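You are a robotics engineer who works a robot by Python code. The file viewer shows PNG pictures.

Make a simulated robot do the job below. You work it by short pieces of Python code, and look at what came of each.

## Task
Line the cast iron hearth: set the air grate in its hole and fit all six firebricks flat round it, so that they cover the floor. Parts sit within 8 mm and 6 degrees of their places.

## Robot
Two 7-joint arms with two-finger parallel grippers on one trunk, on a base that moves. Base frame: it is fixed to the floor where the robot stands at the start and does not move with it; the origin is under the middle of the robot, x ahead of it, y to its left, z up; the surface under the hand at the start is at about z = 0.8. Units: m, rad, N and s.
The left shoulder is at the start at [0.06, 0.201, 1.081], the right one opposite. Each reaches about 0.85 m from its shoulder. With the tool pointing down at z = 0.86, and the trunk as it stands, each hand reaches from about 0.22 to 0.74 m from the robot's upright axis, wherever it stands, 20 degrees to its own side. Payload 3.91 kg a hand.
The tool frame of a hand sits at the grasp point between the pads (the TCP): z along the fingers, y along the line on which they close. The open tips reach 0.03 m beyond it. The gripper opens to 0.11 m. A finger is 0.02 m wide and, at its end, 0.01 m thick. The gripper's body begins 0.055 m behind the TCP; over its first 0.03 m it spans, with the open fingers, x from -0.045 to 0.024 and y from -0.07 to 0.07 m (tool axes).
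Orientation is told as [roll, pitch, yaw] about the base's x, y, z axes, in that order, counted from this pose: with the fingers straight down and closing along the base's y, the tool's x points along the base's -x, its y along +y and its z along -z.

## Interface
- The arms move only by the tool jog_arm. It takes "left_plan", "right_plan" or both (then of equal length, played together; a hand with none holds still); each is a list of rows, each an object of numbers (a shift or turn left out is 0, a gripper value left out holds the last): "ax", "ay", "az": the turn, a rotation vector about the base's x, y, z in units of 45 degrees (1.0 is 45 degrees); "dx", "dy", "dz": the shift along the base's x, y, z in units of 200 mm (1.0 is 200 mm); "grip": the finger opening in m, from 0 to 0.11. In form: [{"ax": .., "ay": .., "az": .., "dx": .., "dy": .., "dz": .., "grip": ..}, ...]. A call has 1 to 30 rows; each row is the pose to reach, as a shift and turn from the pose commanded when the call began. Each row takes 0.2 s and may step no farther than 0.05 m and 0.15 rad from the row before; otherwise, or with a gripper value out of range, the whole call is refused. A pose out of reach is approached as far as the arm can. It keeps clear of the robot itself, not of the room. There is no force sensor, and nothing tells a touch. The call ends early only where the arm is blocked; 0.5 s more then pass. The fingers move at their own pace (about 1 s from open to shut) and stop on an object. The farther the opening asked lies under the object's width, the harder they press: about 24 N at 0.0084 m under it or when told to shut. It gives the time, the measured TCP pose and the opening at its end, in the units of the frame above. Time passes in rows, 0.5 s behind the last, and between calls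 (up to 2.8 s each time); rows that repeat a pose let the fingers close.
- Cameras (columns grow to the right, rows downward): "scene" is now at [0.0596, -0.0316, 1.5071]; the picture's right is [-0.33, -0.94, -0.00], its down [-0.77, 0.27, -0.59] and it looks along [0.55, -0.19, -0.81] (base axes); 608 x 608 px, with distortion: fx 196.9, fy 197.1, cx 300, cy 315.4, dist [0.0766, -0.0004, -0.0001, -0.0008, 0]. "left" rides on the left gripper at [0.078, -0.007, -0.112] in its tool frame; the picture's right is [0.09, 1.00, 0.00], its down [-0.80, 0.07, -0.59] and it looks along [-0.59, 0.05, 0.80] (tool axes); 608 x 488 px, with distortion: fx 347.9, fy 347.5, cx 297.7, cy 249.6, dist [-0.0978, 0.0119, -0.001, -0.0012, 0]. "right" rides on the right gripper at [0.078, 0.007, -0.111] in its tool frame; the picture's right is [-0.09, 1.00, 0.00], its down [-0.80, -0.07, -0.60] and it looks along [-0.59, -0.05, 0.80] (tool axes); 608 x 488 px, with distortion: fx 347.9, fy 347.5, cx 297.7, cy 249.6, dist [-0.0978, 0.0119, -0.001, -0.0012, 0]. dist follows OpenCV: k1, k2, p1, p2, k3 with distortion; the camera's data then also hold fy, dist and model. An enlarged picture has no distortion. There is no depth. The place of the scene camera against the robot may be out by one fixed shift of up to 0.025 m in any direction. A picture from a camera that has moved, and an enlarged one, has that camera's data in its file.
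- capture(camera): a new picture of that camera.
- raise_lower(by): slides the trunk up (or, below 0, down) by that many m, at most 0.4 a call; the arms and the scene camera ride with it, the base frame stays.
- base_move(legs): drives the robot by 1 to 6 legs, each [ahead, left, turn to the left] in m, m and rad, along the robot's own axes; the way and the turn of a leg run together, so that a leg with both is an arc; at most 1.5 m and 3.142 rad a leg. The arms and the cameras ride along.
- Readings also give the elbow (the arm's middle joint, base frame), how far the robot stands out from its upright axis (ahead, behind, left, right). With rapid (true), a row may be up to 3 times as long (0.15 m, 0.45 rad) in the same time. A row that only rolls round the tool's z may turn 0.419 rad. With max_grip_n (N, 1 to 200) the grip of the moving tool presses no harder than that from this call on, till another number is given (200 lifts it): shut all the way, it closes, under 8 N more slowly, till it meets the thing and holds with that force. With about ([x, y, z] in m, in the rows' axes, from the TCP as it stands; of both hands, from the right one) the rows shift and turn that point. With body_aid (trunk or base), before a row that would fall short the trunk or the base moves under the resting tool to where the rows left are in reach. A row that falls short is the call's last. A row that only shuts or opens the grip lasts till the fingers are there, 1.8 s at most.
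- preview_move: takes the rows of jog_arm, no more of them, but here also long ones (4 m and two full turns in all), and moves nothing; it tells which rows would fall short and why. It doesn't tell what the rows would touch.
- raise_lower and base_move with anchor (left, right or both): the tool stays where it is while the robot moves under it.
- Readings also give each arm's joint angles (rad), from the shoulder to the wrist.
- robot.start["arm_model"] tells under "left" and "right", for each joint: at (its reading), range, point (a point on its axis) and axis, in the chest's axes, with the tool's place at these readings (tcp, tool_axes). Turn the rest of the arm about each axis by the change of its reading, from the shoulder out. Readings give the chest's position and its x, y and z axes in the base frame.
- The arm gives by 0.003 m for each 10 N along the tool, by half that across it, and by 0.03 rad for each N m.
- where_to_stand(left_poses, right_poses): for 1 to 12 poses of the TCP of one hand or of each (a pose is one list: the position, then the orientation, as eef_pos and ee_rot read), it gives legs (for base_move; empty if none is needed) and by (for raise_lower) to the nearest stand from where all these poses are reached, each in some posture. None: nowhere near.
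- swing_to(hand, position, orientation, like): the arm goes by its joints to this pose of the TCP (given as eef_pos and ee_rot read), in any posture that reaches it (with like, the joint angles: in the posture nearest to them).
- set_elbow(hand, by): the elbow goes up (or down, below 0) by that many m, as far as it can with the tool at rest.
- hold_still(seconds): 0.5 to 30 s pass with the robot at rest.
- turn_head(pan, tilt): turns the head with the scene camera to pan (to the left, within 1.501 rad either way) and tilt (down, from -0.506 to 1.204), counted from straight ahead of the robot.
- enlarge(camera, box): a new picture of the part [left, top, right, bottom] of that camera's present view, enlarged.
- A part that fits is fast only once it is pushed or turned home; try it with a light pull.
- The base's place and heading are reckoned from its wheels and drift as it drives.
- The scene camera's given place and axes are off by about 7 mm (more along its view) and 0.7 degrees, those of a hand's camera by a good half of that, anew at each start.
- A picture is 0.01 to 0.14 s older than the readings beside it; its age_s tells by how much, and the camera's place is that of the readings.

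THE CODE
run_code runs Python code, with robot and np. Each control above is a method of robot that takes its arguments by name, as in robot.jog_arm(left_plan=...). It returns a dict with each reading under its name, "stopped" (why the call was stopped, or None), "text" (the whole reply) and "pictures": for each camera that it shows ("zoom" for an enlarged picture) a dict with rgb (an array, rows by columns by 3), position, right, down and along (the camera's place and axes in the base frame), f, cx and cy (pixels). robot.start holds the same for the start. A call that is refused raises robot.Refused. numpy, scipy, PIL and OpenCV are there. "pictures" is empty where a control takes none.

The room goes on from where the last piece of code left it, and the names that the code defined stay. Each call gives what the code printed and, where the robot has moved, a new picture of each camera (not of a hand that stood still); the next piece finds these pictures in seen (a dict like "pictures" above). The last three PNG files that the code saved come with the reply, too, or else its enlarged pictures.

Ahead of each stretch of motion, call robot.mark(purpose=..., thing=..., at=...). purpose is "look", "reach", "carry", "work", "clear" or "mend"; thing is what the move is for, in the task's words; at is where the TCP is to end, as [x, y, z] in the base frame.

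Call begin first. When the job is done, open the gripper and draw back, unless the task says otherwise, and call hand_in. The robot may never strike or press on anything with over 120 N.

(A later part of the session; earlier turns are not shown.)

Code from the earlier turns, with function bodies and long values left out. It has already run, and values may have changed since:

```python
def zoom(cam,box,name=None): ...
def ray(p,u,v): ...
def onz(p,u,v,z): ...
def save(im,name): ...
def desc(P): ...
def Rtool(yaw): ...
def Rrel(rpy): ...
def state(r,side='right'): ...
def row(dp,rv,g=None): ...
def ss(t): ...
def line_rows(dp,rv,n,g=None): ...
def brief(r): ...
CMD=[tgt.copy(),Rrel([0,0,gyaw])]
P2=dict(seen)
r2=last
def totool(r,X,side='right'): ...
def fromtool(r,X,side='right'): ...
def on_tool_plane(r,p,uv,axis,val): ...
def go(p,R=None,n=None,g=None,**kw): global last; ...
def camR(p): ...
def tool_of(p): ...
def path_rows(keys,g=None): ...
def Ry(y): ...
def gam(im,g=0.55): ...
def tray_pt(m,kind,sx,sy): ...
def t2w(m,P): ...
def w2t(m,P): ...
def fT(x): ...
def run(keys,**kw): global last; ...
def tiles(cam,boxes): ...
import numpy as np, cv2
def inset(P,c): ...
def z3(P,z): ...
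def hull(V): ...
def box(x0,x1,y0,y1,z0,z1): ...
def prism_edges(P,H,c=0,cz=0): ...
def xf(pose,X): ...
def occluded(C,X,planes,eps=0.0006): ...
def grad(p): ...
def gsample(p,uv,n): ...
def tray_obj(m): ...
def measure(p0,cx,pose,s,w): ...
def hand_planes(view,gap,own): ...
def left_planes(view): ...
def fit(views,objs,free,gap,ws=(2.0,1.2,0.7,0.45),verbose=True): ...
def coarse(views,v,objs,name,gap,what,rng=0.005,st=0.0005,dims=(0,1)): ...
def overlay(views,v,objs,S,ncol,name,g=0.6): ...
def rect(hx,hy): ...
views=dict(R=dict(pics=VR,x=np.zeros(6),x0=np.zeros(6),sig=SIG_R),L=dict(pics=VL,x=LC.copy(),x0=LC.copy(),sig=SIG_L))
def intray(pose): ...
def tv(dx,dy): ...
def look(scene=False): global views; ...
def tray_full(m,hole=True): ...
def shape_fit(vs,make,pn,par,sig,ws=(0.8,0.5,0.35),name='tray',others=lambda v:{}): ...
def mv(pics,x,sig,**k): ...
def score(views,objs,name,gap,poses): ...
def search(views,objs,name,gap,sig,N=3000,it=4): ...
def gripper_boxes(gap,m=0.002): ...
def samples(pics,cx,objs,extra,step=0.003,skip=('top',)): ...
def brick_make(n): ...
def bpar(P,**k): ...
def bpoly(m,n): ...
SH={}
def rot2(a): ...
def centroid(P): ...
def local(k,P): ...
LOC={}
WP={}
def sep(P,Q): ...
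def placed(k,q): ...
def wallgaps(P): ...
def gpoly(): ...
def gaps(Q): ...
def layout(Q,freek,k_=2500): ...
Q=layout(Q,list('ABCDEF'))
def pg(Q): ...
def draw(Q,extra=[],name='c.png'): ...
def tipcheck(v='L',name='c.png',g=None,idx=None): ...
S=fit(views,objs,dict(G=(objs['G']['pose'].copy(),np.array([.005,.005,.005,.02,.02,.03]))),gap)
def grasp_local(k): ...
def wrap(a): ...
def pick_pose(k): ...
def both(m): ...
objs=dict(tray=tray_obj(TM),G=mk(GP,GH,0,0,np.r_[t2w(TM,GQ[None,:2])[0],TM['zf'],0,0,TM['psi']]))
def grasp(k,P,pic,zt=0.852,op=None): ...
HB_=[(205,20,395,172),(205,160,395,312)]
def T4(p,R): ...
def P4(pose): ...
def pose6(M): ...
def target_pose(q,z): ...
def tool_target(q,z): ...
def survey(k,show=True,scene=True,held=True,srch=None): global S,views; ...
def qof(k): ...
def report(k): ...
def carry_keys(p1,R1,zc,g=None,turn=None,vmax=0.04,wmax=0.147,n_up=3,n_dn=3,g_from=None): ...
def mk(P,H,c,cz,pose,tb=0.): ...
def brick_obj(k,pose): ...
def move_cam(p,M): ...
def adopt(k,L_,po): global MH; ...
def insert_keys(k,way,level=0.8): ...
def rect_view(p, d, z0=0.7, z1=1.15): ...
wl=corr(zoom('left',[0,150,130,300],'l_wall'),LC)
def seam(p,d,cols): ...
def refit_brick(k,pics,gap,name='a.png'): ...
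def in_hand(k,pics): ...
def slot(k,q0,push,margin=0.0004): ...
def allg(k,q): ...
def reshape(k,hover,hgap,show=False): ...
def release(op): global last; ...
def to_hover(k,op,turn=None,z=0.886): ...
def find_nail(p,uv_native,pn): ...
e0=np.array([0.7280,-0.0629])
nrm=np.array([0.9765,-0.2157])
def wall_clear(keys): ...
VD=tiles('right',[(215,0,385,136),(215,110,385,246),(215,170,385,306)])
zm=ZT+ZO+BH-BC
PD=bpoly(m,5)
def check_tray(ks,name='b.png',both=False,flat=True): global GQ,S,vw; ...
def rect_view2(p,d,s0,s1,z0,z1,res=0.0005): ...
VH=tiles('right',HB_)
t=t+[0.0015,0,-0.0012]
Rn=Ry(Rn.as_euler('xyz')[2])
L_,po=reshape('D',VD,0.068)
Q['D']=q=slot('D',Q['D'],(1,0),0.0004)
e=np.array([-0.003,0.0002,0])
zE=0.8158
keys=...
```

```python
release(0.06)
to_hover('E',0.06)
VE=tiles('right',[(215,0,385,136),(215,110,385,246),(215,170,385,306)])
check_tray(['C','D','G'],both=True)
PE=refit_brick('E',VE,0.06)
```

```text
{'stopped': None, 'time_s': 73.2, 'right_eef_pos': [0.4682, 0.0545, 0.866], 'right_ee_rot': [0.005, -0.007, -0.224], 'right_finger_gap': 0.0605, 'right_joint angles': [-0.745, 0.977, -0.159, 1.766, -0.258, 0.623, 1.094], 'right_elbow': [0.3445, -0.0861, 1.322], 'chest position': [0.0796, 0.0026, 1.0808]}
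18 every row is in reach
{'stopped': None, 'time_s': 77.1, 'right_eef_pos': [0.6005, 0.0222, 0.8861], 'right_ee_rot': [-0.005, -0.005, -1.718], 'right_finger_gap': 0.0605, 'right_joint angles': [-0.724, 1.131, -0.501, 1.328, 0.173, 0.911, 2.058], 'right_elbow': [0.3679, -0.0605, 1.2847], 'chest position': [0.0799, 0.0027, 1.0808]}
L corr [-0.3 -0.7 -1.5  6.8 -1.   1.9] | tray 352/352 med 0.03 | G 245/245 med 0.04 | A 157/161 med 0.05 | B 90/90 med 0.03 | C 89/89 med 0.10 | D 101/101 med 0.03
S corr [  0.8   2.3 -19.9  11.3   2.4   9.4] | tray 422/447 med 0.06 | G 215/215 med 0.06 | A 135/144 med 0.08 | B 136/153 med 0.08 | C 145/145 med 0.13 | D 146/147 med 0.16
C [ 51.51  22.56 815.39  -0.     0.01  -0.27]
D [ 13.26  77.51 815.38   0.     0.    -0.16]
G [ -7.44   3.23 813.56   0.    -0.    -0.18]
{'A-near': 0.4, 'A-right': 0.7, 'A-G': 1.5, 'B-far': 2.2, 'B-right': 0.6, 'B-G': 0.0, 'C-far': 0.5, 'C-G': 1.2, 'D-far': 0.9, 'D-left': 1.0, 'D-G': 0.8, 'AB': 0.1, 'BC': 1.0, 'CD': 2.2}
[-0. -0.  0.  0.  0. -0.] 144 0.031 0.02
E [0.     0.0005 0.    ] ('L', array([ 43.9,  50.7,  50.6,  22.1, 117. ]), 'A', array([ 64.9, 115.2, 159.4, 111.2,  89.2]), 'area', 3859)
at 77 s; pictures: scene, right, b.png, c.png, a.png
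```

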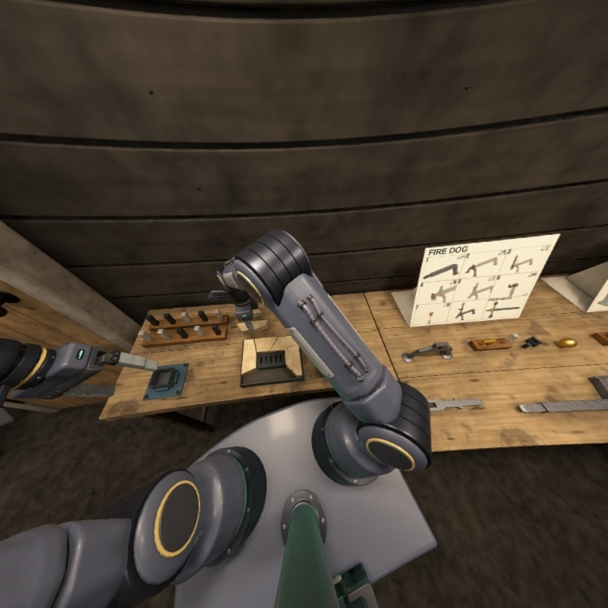

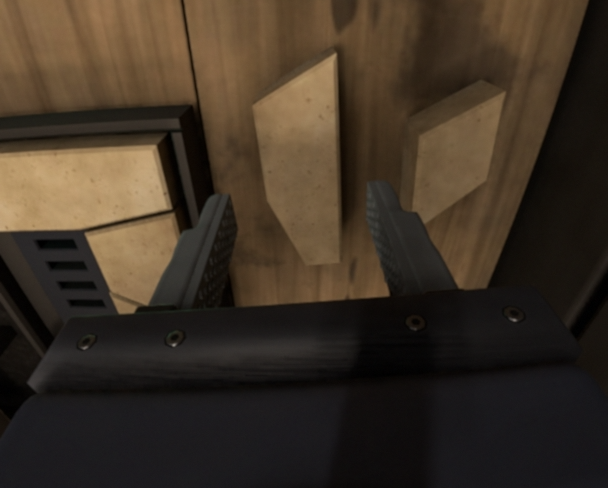

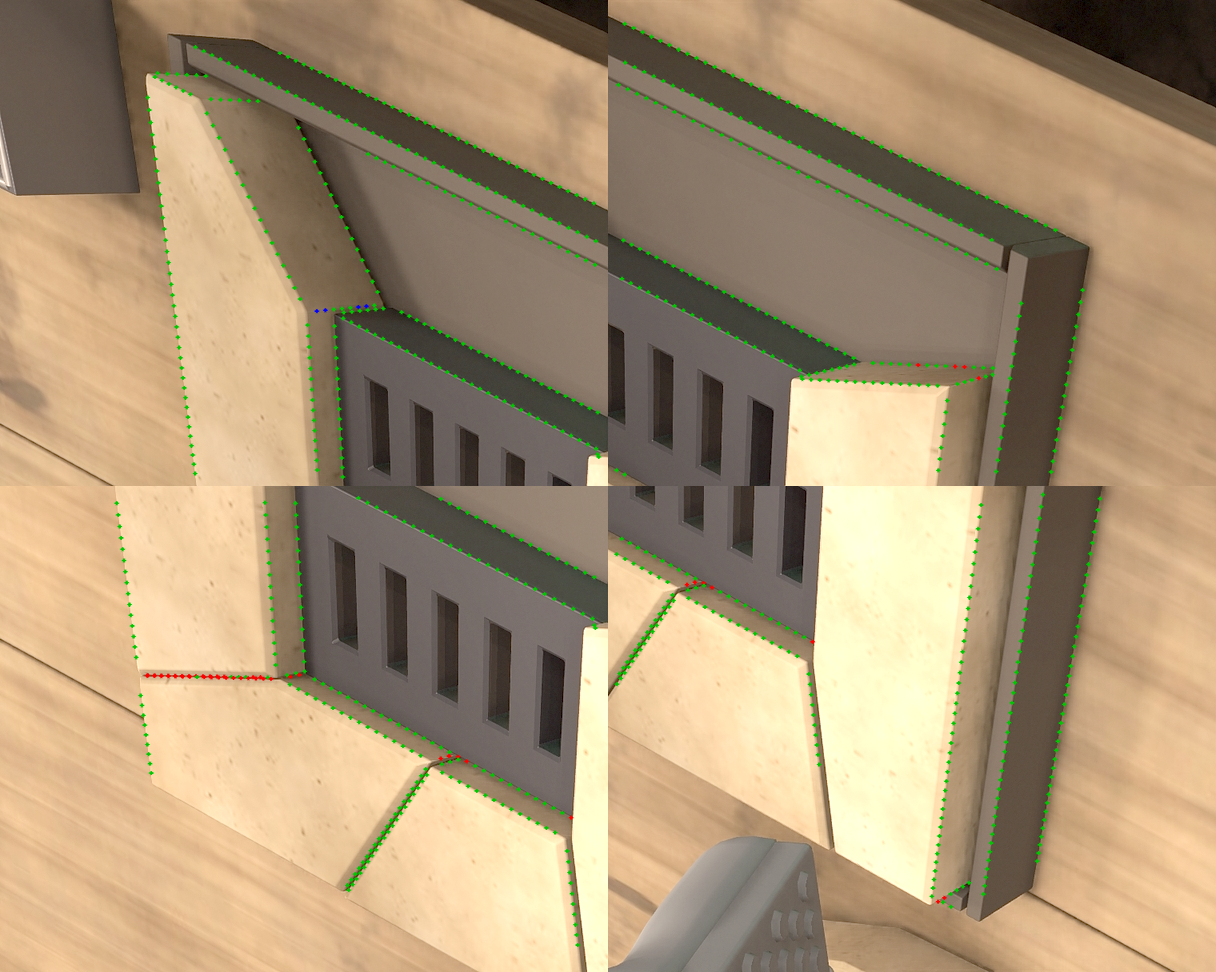

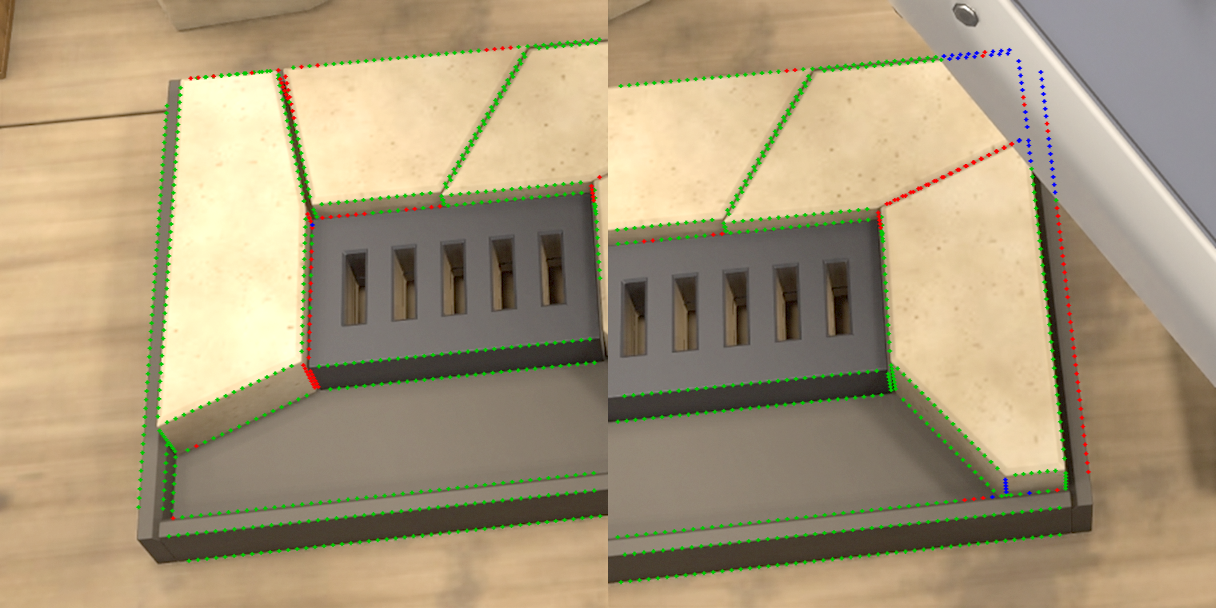

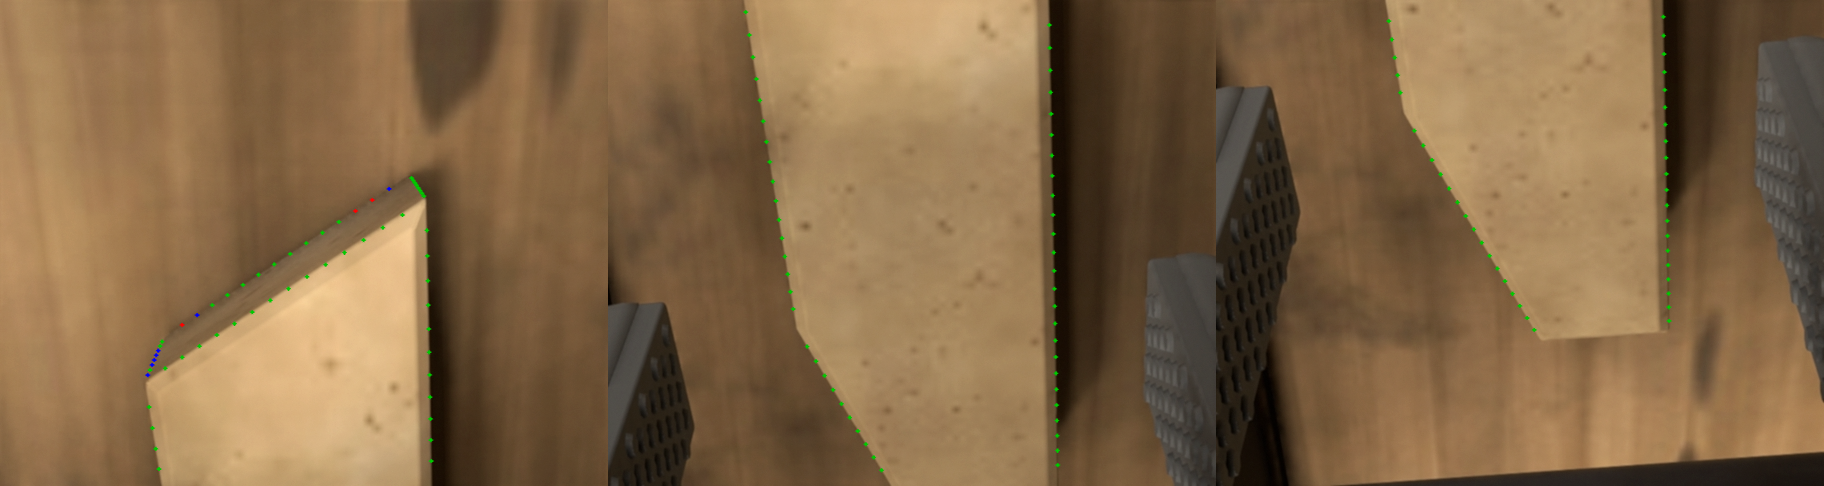

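```python
PE[3]=onz(VE[2],325,340,zm)[:2];PE[4]=onz(VE[2],453,332,zm)[:2];print(desc(PE))
VF0=tiles('right',[(385,70,520,235)]);w5=zoom('right',[470,130,608,350])
PF0=refit_brick('F',VF0,0.06,name='a.png');SH['F']=PF0;LOC['F'],WP['F']=local('F',PF0)
pF,yF,wF=pick_pose('F');print('F centre d',(pF-e0)@nrm,np.degrees(yF),wF)
save(np.vstack([np.hstack([gam(rect_view2(p,d,-0.16,0.04,0.77,0.92),0.45) for p in(w5,wl)]) for d in(0.0,0.008,0.016)]),'b.png')
grasp('E',PE,VE[0],zt=0.8555)
VH=tiles('right',HB_)
MH=in_hand('E',VH)
Q['E']=slot('E',Q['E'],(0,1),0.0003);allg('E',Q['E']);print(Q['E'])
t,Rn=tool_target(Q['E']+[-0.0002,-0.004,0],0.851);print(t,np.degrees(Rn.as_euler('xyz')))
t=t+[0.0015,0,-0.0012];Rn=Ry(Rn.as_euler('xyz')[2])
keys=carry_keys(t,Rn,0.916,turn=(Rn.as_euler('xyz')[2]-CMD[1].as_euler('xyz')[2])%(2*np.pi))
print(len(keys),robot.preview_move(right_plan=path_rows(keys))['text']);print(wall_clear(keys))
```

```text
('L', array([ 43.9,  50.7,  49.9,  22.3, 116.2]), 'A', array([ 64.9, 115.2, 159.3, 111. ,  89.6]), 'area', 3838)
[-0. -0.  0.  0.  0. -0.] 86 0.097 0.05
F [-0.001  0.002  0.   ] ('L', array([43.5, 58.4, 49.9, 46.1]), 'A', array([ 63.6, 116. ,  51.1, 129.4]), 'area', 2031)
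F centre d -0.06303260825339925 82.17851324943571 0.038968500015650546
corr [ 0.0017  0.0033 -0.0311] -0.24
{'stopped': None, 'time_s': 78.9, 'right_eef_pos': [0.6032, 0.0254, 0.8554], 'right_ee_rot': [-0.003, -0.002, -1.725], 'right_finger_gap': 0.0405, 'right_joint angles': [-0.703, 1.196, -0.489, 1.314, 0.188, 0.855, 2.061], 'right_elbow': [0.3815, -0.0539, 1.2677], 'chest position': [0.0798, 0.0028, 1.0809]}
R corr [-0.  0. -0.  0. -0. -0.] | E 77/80 med 0.03
pose [ 0.6048  0.0209  0.804   0.0033 -0.0047  2.9995] in hand [ 0.0021  0.0022 -0.0513  0.0025 -0.0034 -1.5667]
{'A-near': 0.4, 'A-right': 0.7, 'A-G': 1.5, 'B-far': 2.2, 'B-right': 0.6, 'B-G': 0.0, 'C-far': 0.5, 'C-G': 1.2, 'D-far': 0.9, 'D-left': 1.0, 'D-G': 0.8, 'E-near': 1.1, 'E-left': 0.3, 'E-G': 1.4, 'AB': 0.1, 'BC': 1.0, 'CD': 2.2, 'DE': 0.5}
[-0.05773797  0.04193402  0.        ]
[0.39815937 0.02894686 0.90231259] [ 0.19339729  0.14389844 77.00353476]
28 every row is in reach
[-67, -67, -68, -70, -75, -82, -90, -101, -113, -127, -142, -159, -178, -193, -193, -195, -197, -201, -207, -215, -224, -235, -248, -260, -267, -270, -270, -270]
at 79 s; pictures: scene, right, a.png, b.png
```

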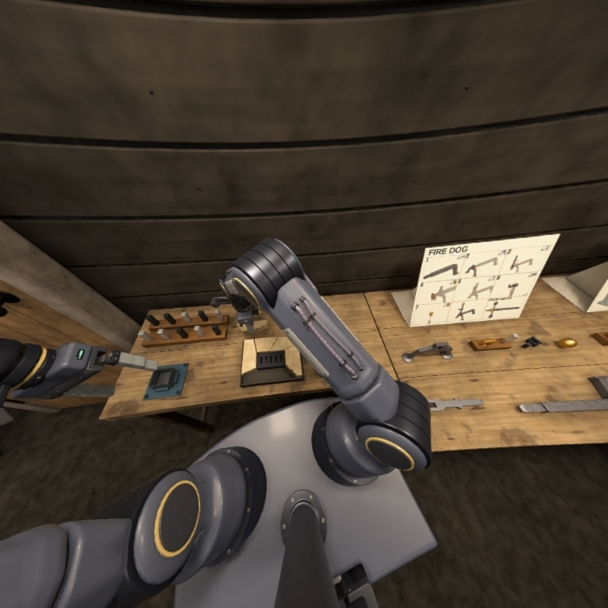

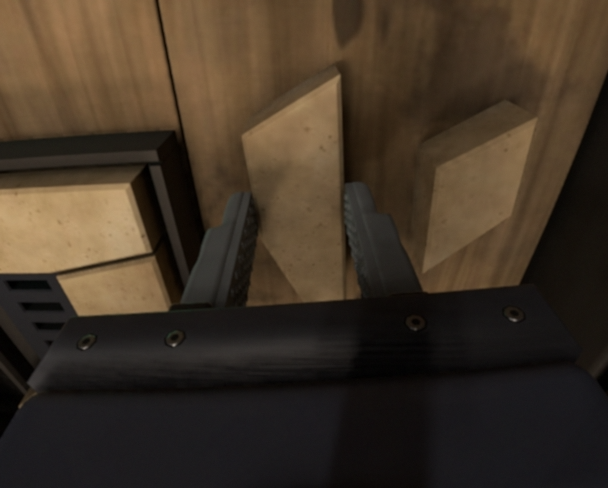

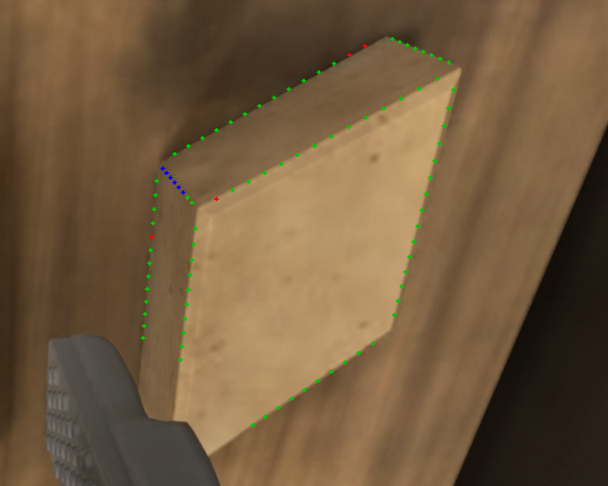

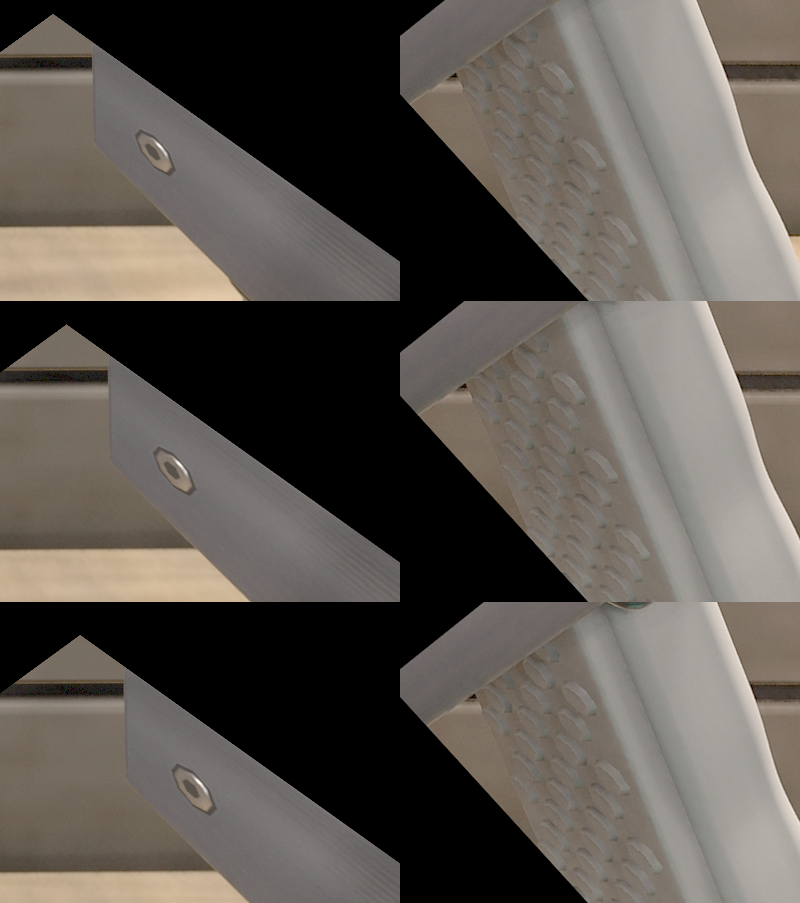

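```python
robot.mark(purpose='carry',thing='firebrick',at=[float(t[0]),float(t[1]),0.867])
run(keys)
survey('E',show=False)
L_,po=reshape('E',VE,0.06);print(intray(po))
overlay(views,'R',objs,S,3,'a.png');overlay(views,'L',objs,S,2,'b.png');overlay(views,'S',objs,S,2,'c.png')
```

```text
{'stopped': None, 'time_s': 84.9, 'right_eef_pos': [0.3979, 0.0285, 0.9014], 'right_ee_rot': [-0.001, 0.0, 1.34], 'right_finger_gap': 0.0405, 'right_joint angles': [-0.567, 0.791, 0.18, 2.023, -0.651, 0.682, -0.049], 'right_elbow': [0.3411, -0.1587, 1.3503], 'chest position': [0.0803, 0.0012, 1.0815]}
[array([-0.0015,  0.0015]), array([-0.0005, -0.0005]), array([-0.0005, -0.    ])]
R corr [ 2.   0.   0.3 -5.6  4.  -5. ] | tray 44/44 med 0.05 | G 106/107 med 0.14 | A 12/12 med 0.11 | B 56/57 med 0.08 | C 85/85 med 0.12 | D 24/26 med 0.30 | E 85/85 med 0.13
L corr [-0.7 -1.1 -1.7  7.3 -2.1  2.3] | tray 322/326 med 0.03 | G 34/34 med 0.09 | B 42/42 med 0.08 | C 89/89 med 0.06 | D 70/70 med 0.05 | E 146/146 med 0.16
S corr [  2.6   4.4 -18.7   8.8   5.4   8.2] | tray 291/294 med 0.06 | G 58/58 med 0.04 | A 118/118 med 0.07 | B 33/33 med 0.12 | C 30/30 med 0.06 | E 110/110 med 0.07
pred [-57.48  37.9  850.21  -0.02   0.03  -0.1 ]
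fit  [-57.35  38.01 848.72  -0.89   0.37  -0.54] target [-57.74  41.93]
{'A-near': 0.4, 'A-right': 0.7, 'A-G': 1.5, 'B-far': 2.2, 'B-right': 0.6, 'B-G': 0.0, 'C-far': 0.5, 'C-G': 1.2, 'D-far': 0.9, 'D-left': 1.0, 'D-G': 0.8, 'E-near': 1.0, 'E-left': 4.1, 'E-G': 0.9, 'AB': 0.1, 'BC': 1.0, 'CD': 2.2, 'DE': 1.2}
tool [0.3988 0.0292 0.9013] [0.0036 0.007  1.3409] cmd [0.3997 0.0289 0.9011] [0.    0.    1.344]
bottom z [849.7 849.2 848.4 847.8 847.9]
[ 2.1  0.   0.3 -5.4  4.  -5.3] 84 0.033 0.0
[-0.7 -1.1 -1.7  7.2 -2.   2.3] 143 0.05 0.01
[  2.5   4.4 -18.7   8.7   5.5   8.1] 110 0.056 0.0
[ 1.3 -0.7  1.2  3.1  6.3  3.6] 154 0.026 0.02
('L', array([ 44.4,  50.8,  50.1,  22.5, 116.6]), 'A', array([ 64.5, 115.4, 159.5, 110.2,  90.4]), 'area', 3883)
[[-17.9, -58.9], [22.2, -39.9], [22.2, 10.9], [4.6, 57.9], [-17.9, 57.7]] was [[-17.7, -58.5], [22.0, -39.9], [22.1, 10.8], [4.5, 57.5], [-17.7, 57.6]]
[-57.31  38.43 848.84  -0.4    0.27  -0.4 ]
at 85 s; pictures: scene, right, a.png, b.png, c.png
```

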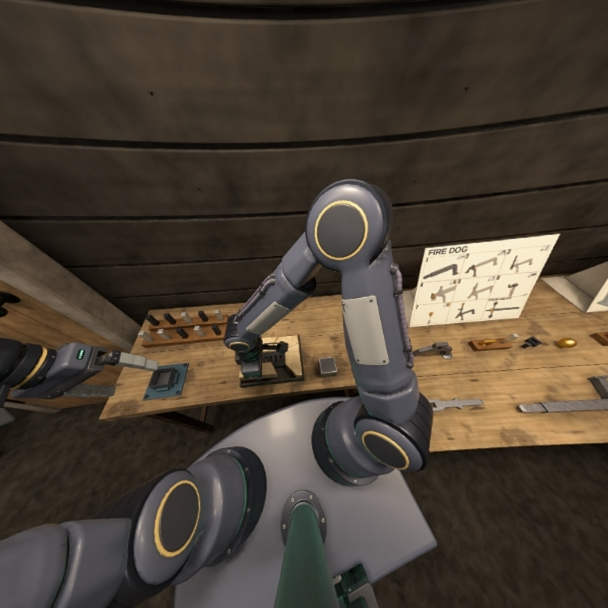

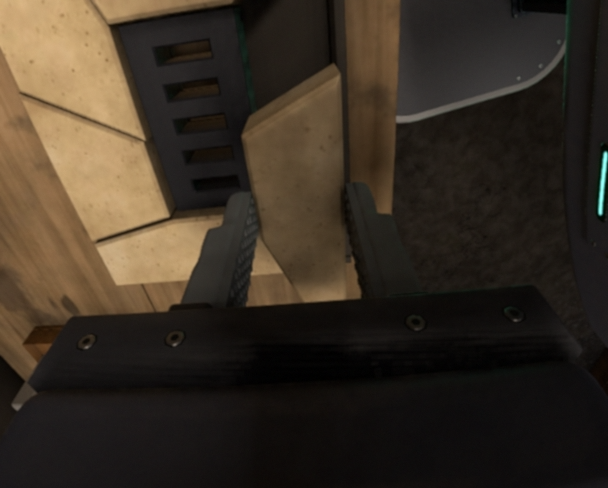

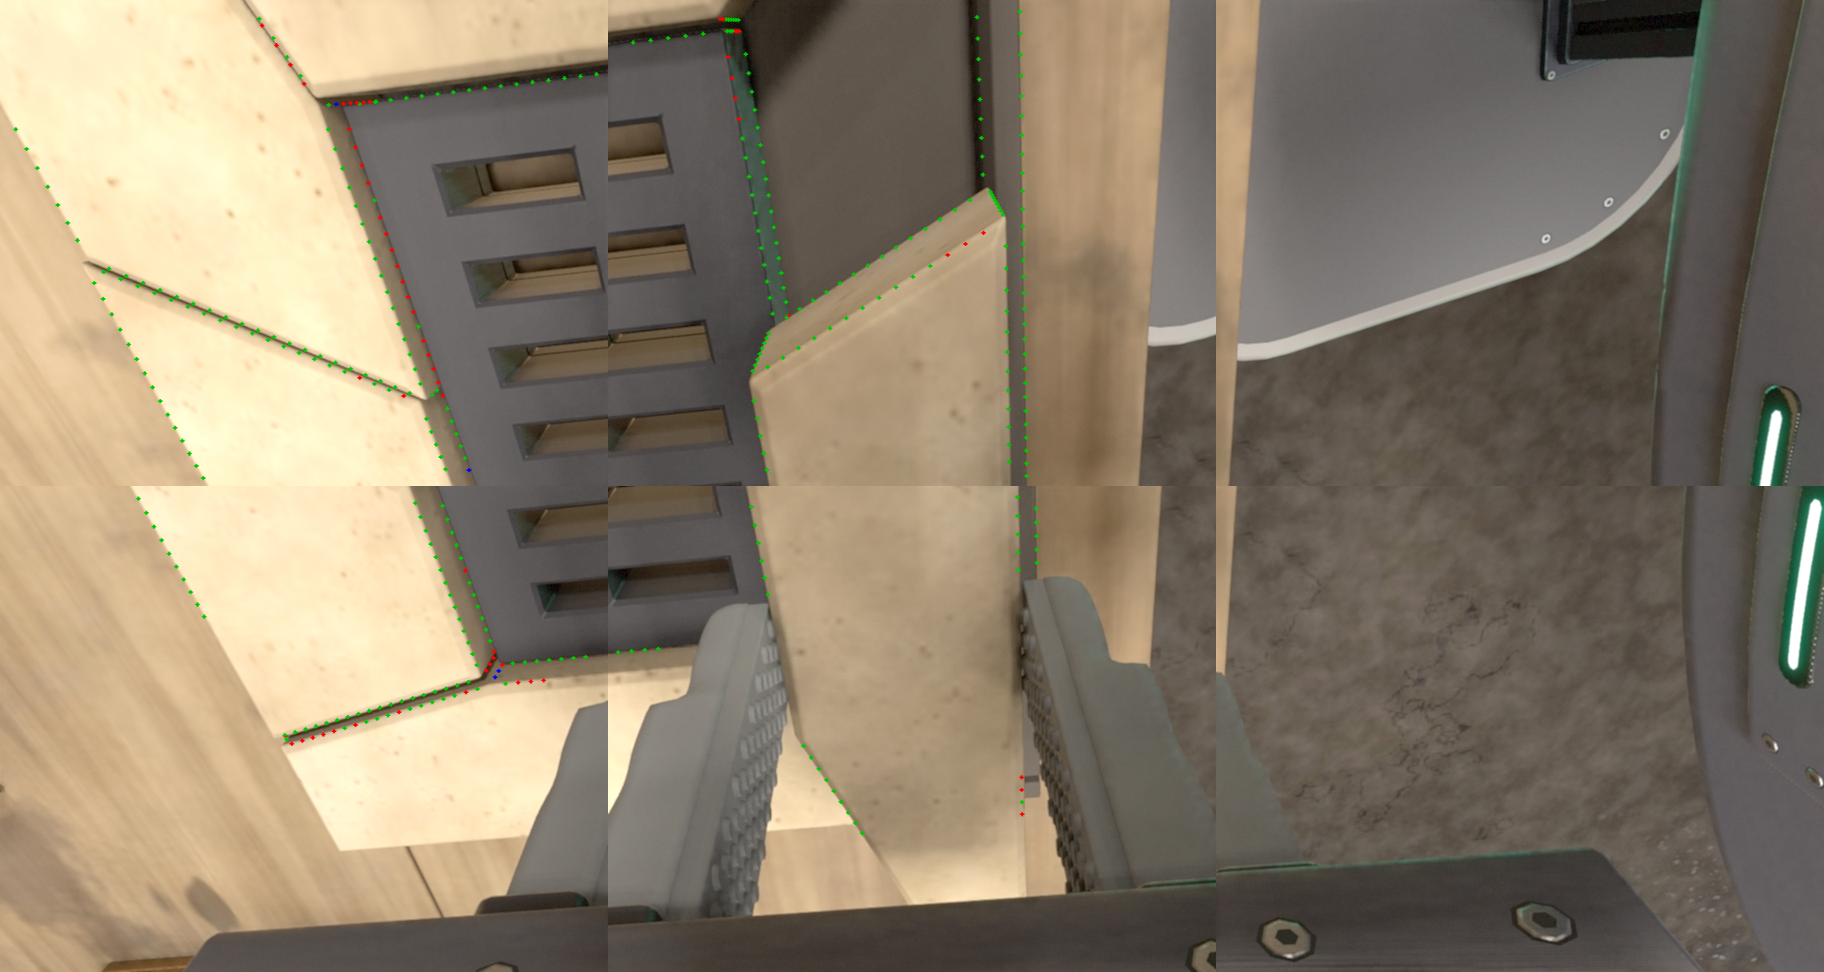

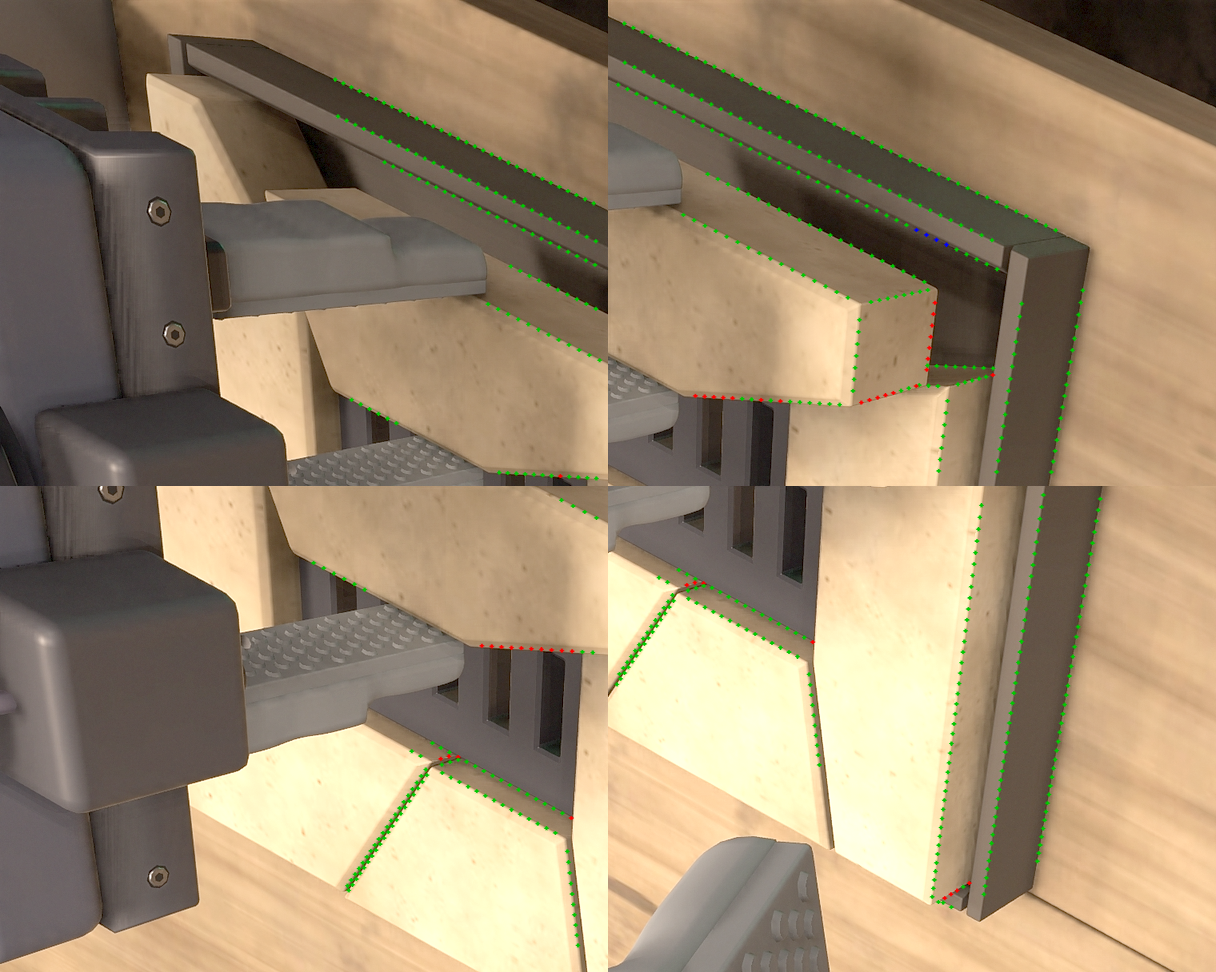

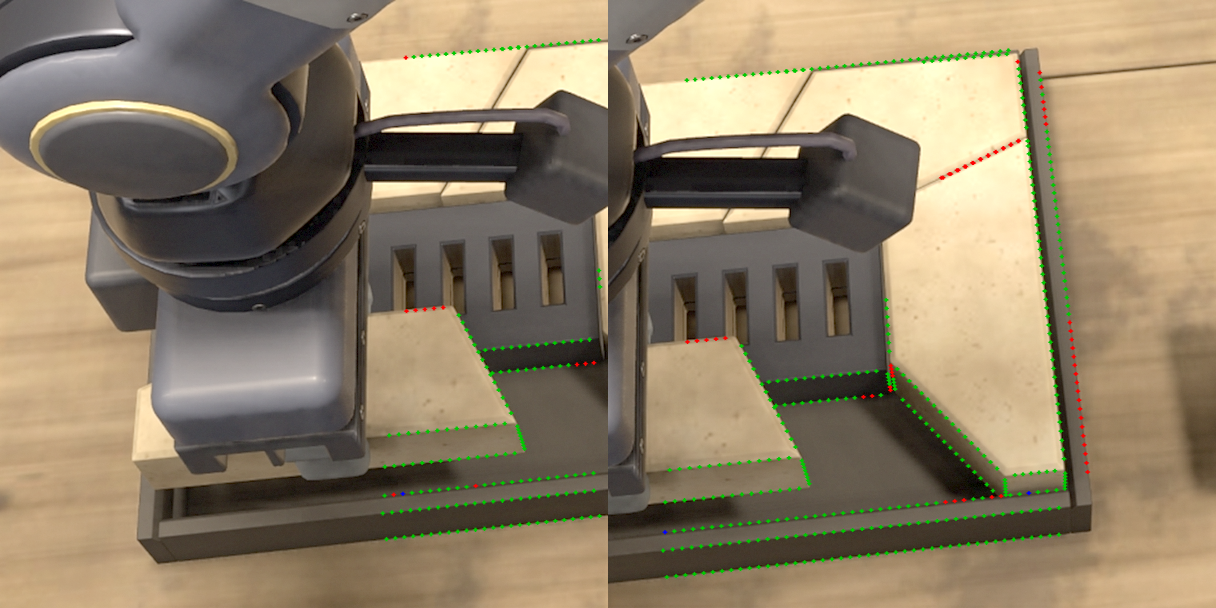

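```python
adopt('E',L_,po)
Q['E']=q=slot('E',Q['E']+[0,0,0],(0,1),0.0003);allg('E',q);print(q)
e=np.array([-0.0002,-0.003,0]);zE=0.8151;b=np.array([-0.0002,0,0])
keys=insert_keys('E',[(q+e,0.847),(q+e,0.841),(q+e,0.834),(q+e*[0,1,0]+b,0.828),(q+e*[0,1,0]+b,0.822),(q+e*[0,0.4,0]+b,0.818),(q+b,zE+0.001),(q+b,zE)])
robot.mark(purpose='carry',thing='firebrick',at=keys[-1][0].tolist())
run(keys)
survey('E',show=False);overlay(views,'L',objs,S,2,'b.png');overlay(views,'R',objs,S,3,'a.png')
```

```text
{'A-near': 0.4, 'A-right': 0.7, 'A-G': 1.5, 'B-far': 2.2, 'B-right': 0.6, 'B-G': 0.0, 'C-far': 0.5, 'C-G': 1.2, 'D-far': 0.9, 'D-left': 1.0, 'D-G': 0.8, 'E-near': 1.0, 'E-left': 0.3, 'E-G': 1.1, 'AB': 0.1, 'BC': 1.0, 'CD': 2.2, 'DE': 0.5}
[-0.05774365  0.04173402  0.        ]
tip z at end 0.8376
{'stopped': None, 'time_s': 86.7, 'right_eef_pos': [0.3972, 0.031, 0.8683], 'right_ee_rot': [-0.002, -0.005, 1.347], 'right_finger_gap': 0.0405, 'right_joint angles': [-0.586, 0.881, 0.127, 2.023, -0.707, 0.583, -0.009], 'right_elbow': [0.3563, -0.1374, 1.3343], 'chest position': [0.0803, 0.0012, 1.0815]}
[array([-0.0005,  0.002 ]), array([-0.0005, -0.0005]), array([-0.0005, -0.0005])]
R corr [ 1.3 -1.6 -0.6  0.8  4.1 -5. ] | tray 37/37 med 0.05 | G 98/100 med 0.20 | A 6/7 med 0.19 | B 48/50 med 0.08 | C 77/78 med 0.15 | D 35/37 med 0.15 | E 84/84 med 0.07
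L corr [-0.6 -1.  -1.8  7.  -1.8  2.3] | tray 198/206 med 0.03 | G 26/26 med 0.06 | C 44/44 med 0.06 | D 80/80 med 0.04 | E 63/63 med 0.04
S corr [  0.8   3.3 -20.    9.9   2.4   9. ] | tray 279/280 med 0.04 | G 66/67 med 0.04 | A 110/110 med 0.07 | B 78/78 med 0.07 | C 56/58 med 0.07 | E 74/74 med 0.03
pred [-58.2   41.16 816.09   0.41   0.42   0.23]
fit  [-58.1   41.3  815.62   0.09   0.08   0.09] target [-57.74  41.73]
{'A-near': 0.4, 'A-right': 0.7, 'A-G': 1.5, 'B-far': 2.2, 'B-right': 0.6, 'B-G': 0.0, 'C-far': 0.5, 'C-G': 1.2, 'D-far': 0.9, 'D-left': 1.0, 'D-G': 0.8, 'E-near': 0.5, 'E-left': 0.7, 'E-G': 1.4, 'AB': 0.1, 'BC': 1.0, 'CD': 2.2, 'DE': 0.9}
tool [0.3986 0.0316 0.8683] [ 0.0052 -0.0043  1.3498] cmd [0.3995 0.0321 0.8674] [-0.0038 -0.0055  1.351 ]
bottom z [815.6 815.5 815.6 815.7 815.7]
at 87 s; pictures: scene, right, b.png, a.png
```

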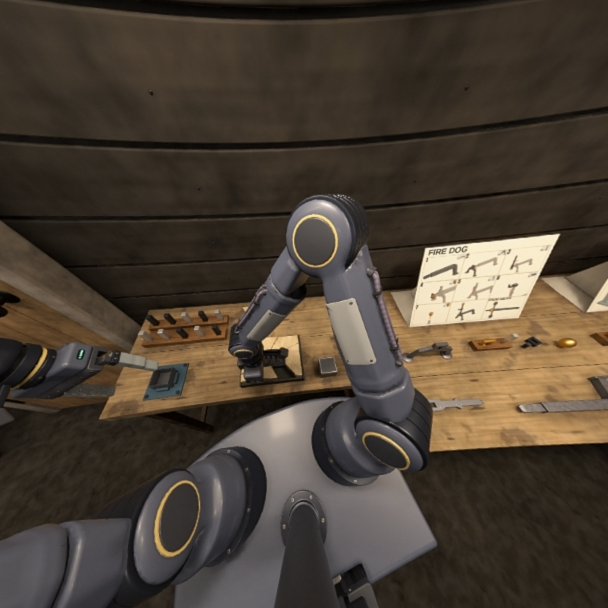

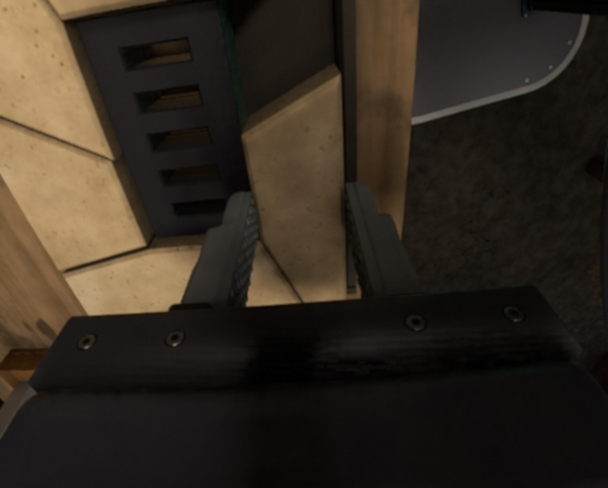

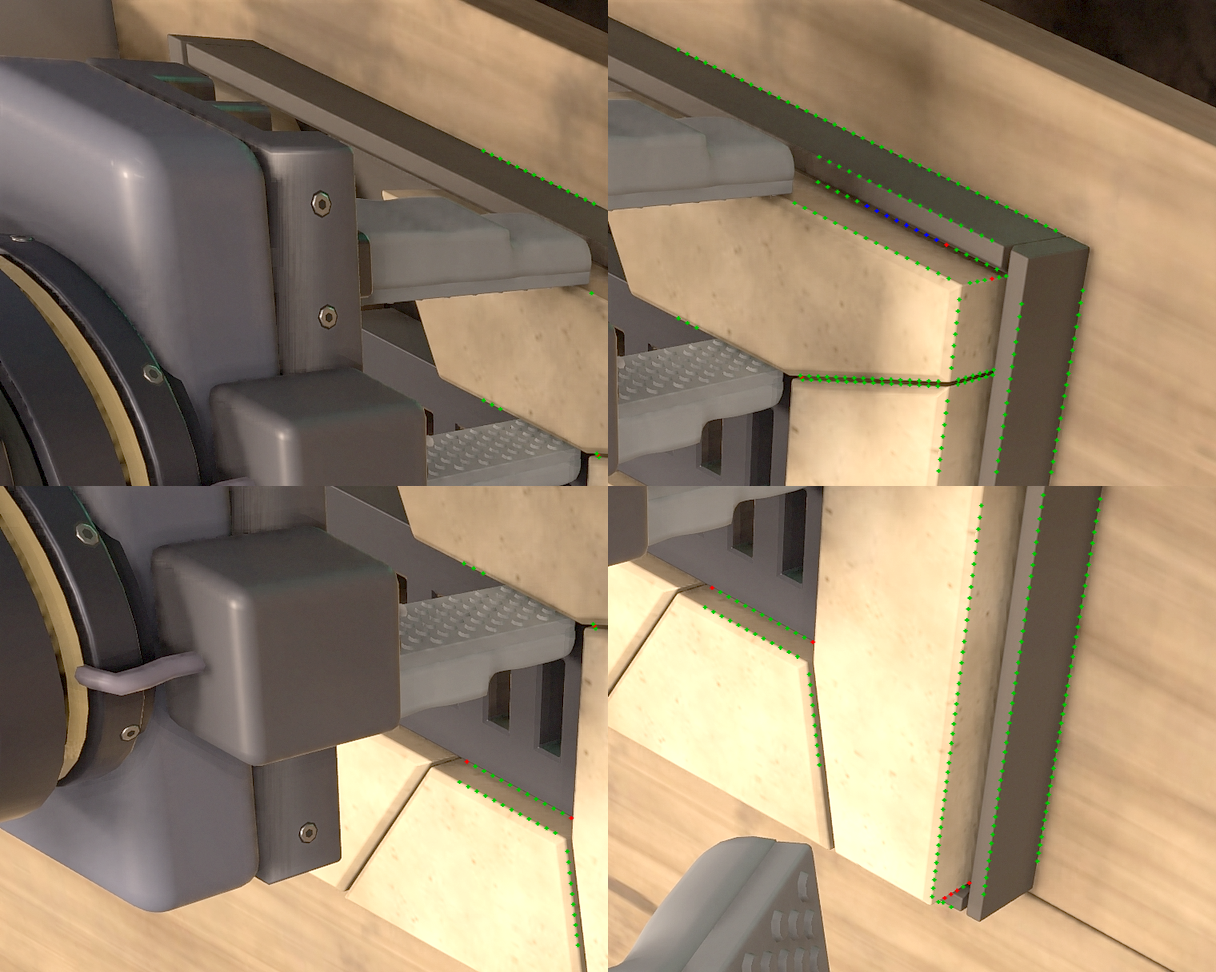

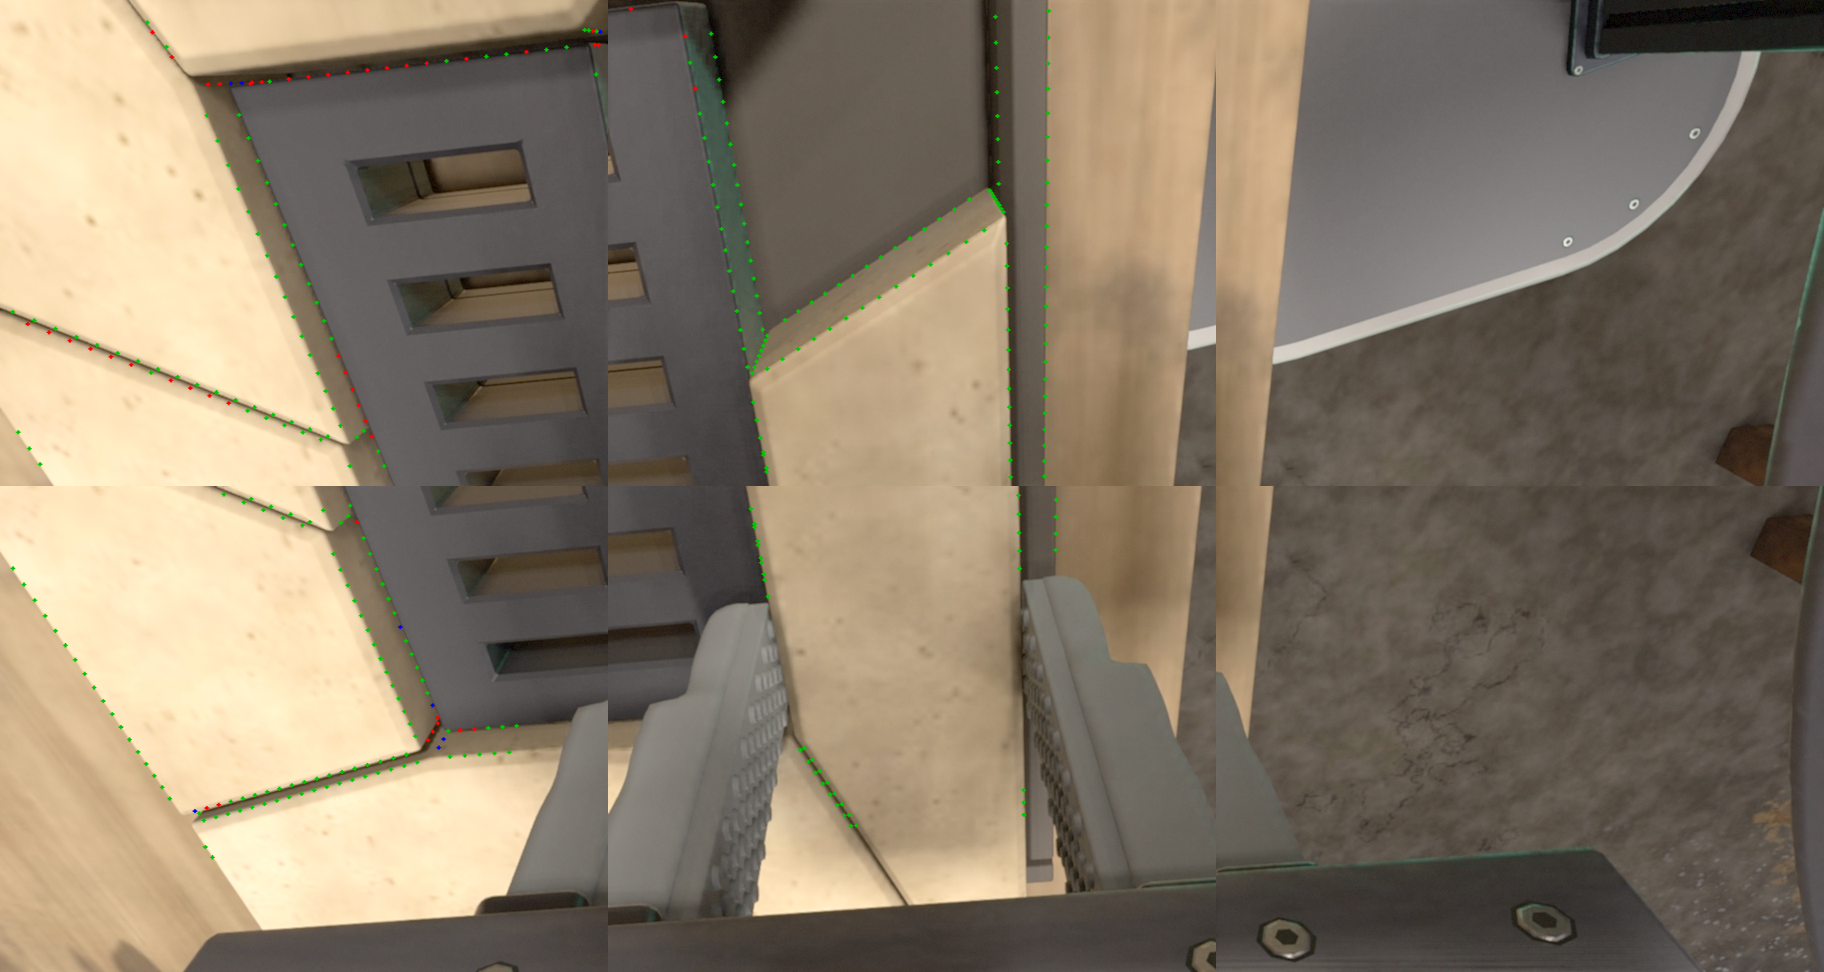

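```python
pn=P2['right']
for uv in[(29,383),(582,350),(70,318),(535,286)]:
    o,d=ray(pn,*uv);ot=totool(r2,o)[0];dt=totool(r2,o+d)[0]-ot;print((ot+dt*(0.024-ot[0])/dt[0]).round(4),(ot+dt*(-0.055-ot[2])/dt[2]).round(4))
release(0.066)
pF,yF,wF=pick_pose('F')
keys=carry_keys([*(pF-nrm*0.010),0.886],Ry(yF),0.905,g=0.066,vmax=0.04)
txt=robot.preview_move(right_plan=path_rows(keys))['text'];print(len(keys),txt,wall_clear(keys))
assert 'every row' in txt
robot.mark(purpose='reach',thing='firebrick',at=[float(pF[0]),float(pF[1]),0.855])
run(keys)
VF=tiles('right',[(195,60,365,196),(195,150,365,286)])
check_tray(['D','E','G'],name=None,both=True)
PF=refit_brick('F',VF,0.066)
w6=zoom('right',[20,60,230,310])
save(np.vstack([gam(rect_view2(w6,d,-0.05,0.15,0.77,0.92),0.45) for d in(0.0,0.008,0.016)]),'b.png')
```

```text
[ 0.024  -0.0525 -0.0761] [-0.0084 -0.0872 -0.055 ]
[ 0.024   0.0537 -0.0752] [-0.0062  0.0802 -0.055 ]
[ 0.024  -0.0527 -0.0585] [ 0.0204 -0.0566 -0.055 ]
[ 0.024   0.0538 -0.0576] [ 0.0214  0.0561 -0.055 ]
{'stopped': None, 'time_s': 87.7, 'right_eef_pos': [0.3969, 0.0312, 0.8687], 'right_ee_rot': [-0.002, -0.005, 1.347], 'right_finger_gap': 0.0663, 'right_joint angles': [-0.586, 0.88, 0.129, 2.023, -0.705, 0.585, -0.009], 'right_elbow': [0.3563, -0.1374, 1.3343], 'chest position': [0.0803, 0.0012, 1.0815]}
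14 every row is in reach [-271, -271, -265, -246, -214, -175, -136, -98, -59, -27, -8, -1, -1, -1]
{'stopped': None, 'time_s': 90.8, 'right_eef_pos': [0.6689, 0.0157, 0.8867], 'right_ee_rot': [0.001, -0.001, 1.435], 'right_finger_gap': 0.0663, 'right_joint angles': [-0.269, 1.215, 0.227, 1.0, -0.595, 1.145, -0.763], 'right_elbow': [0.4438, -0.163, 1.2224], 'chest position': [0.0808, 0.0002, 1.0815]}
L corr [-0.5 -0.7 -1.6  6.7 -1.4  2. ] | tray 310/353 med 0.03 | G 116/116 med 0.12 | A 158/161 med 0.05 | B 91/91 med 0.05 | C 89/89 med 0.11 | D 80/80 med 0.02 | E 165/166 med 0.04
S corr [  0.9   2.2 -19.5  11.5   2.8   9.3] | tray 429/433 med 0.06 | G 145/145 med 0.16 | A 145/146 med 0.10 | B 155/155 med 0.06 | C 148/148 med 0.11 | D 113/115 med 0.15 | E 153/155 med 0.05
D [ 13.35  77.51 815.38   0.     0.    -0.16]
E [-57.73  41.48 815.37  -0.     0.     0.05]
G [ -7.65   3.15 813.56  -0.    -0.     0.35]
{'A-near': 0.4, 'A-right': 0.7, 'A-G': 1.2, 'B-far': 2.2, 'B-right': 0.6, 'B-G': -0.2, 'C-far': 0.5, 'C-G': 1.8, 'D-far': 0.8, 'D-left': 1.0, 'D-G': 0.6, 'E-near': 0.9, 'E-left': 0.6, 'E-G': 0.7, 'AB': 0.1, 'BC': 1.0, 'CD': 2.2, 'DE': 0.6}
[-0. -0.  0. -0. -0.  0.] 113 0.053 0.05
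F [0.    0.002 0.   ] ('L', array([44.3, 58.8, 50.9, 45.8]), 'A', array([ 64.4, 115.2,  51.3, 129.1]), 'area', 2084)
at 91 s; pictures: scene, right, c.png, a.png, b.png
```

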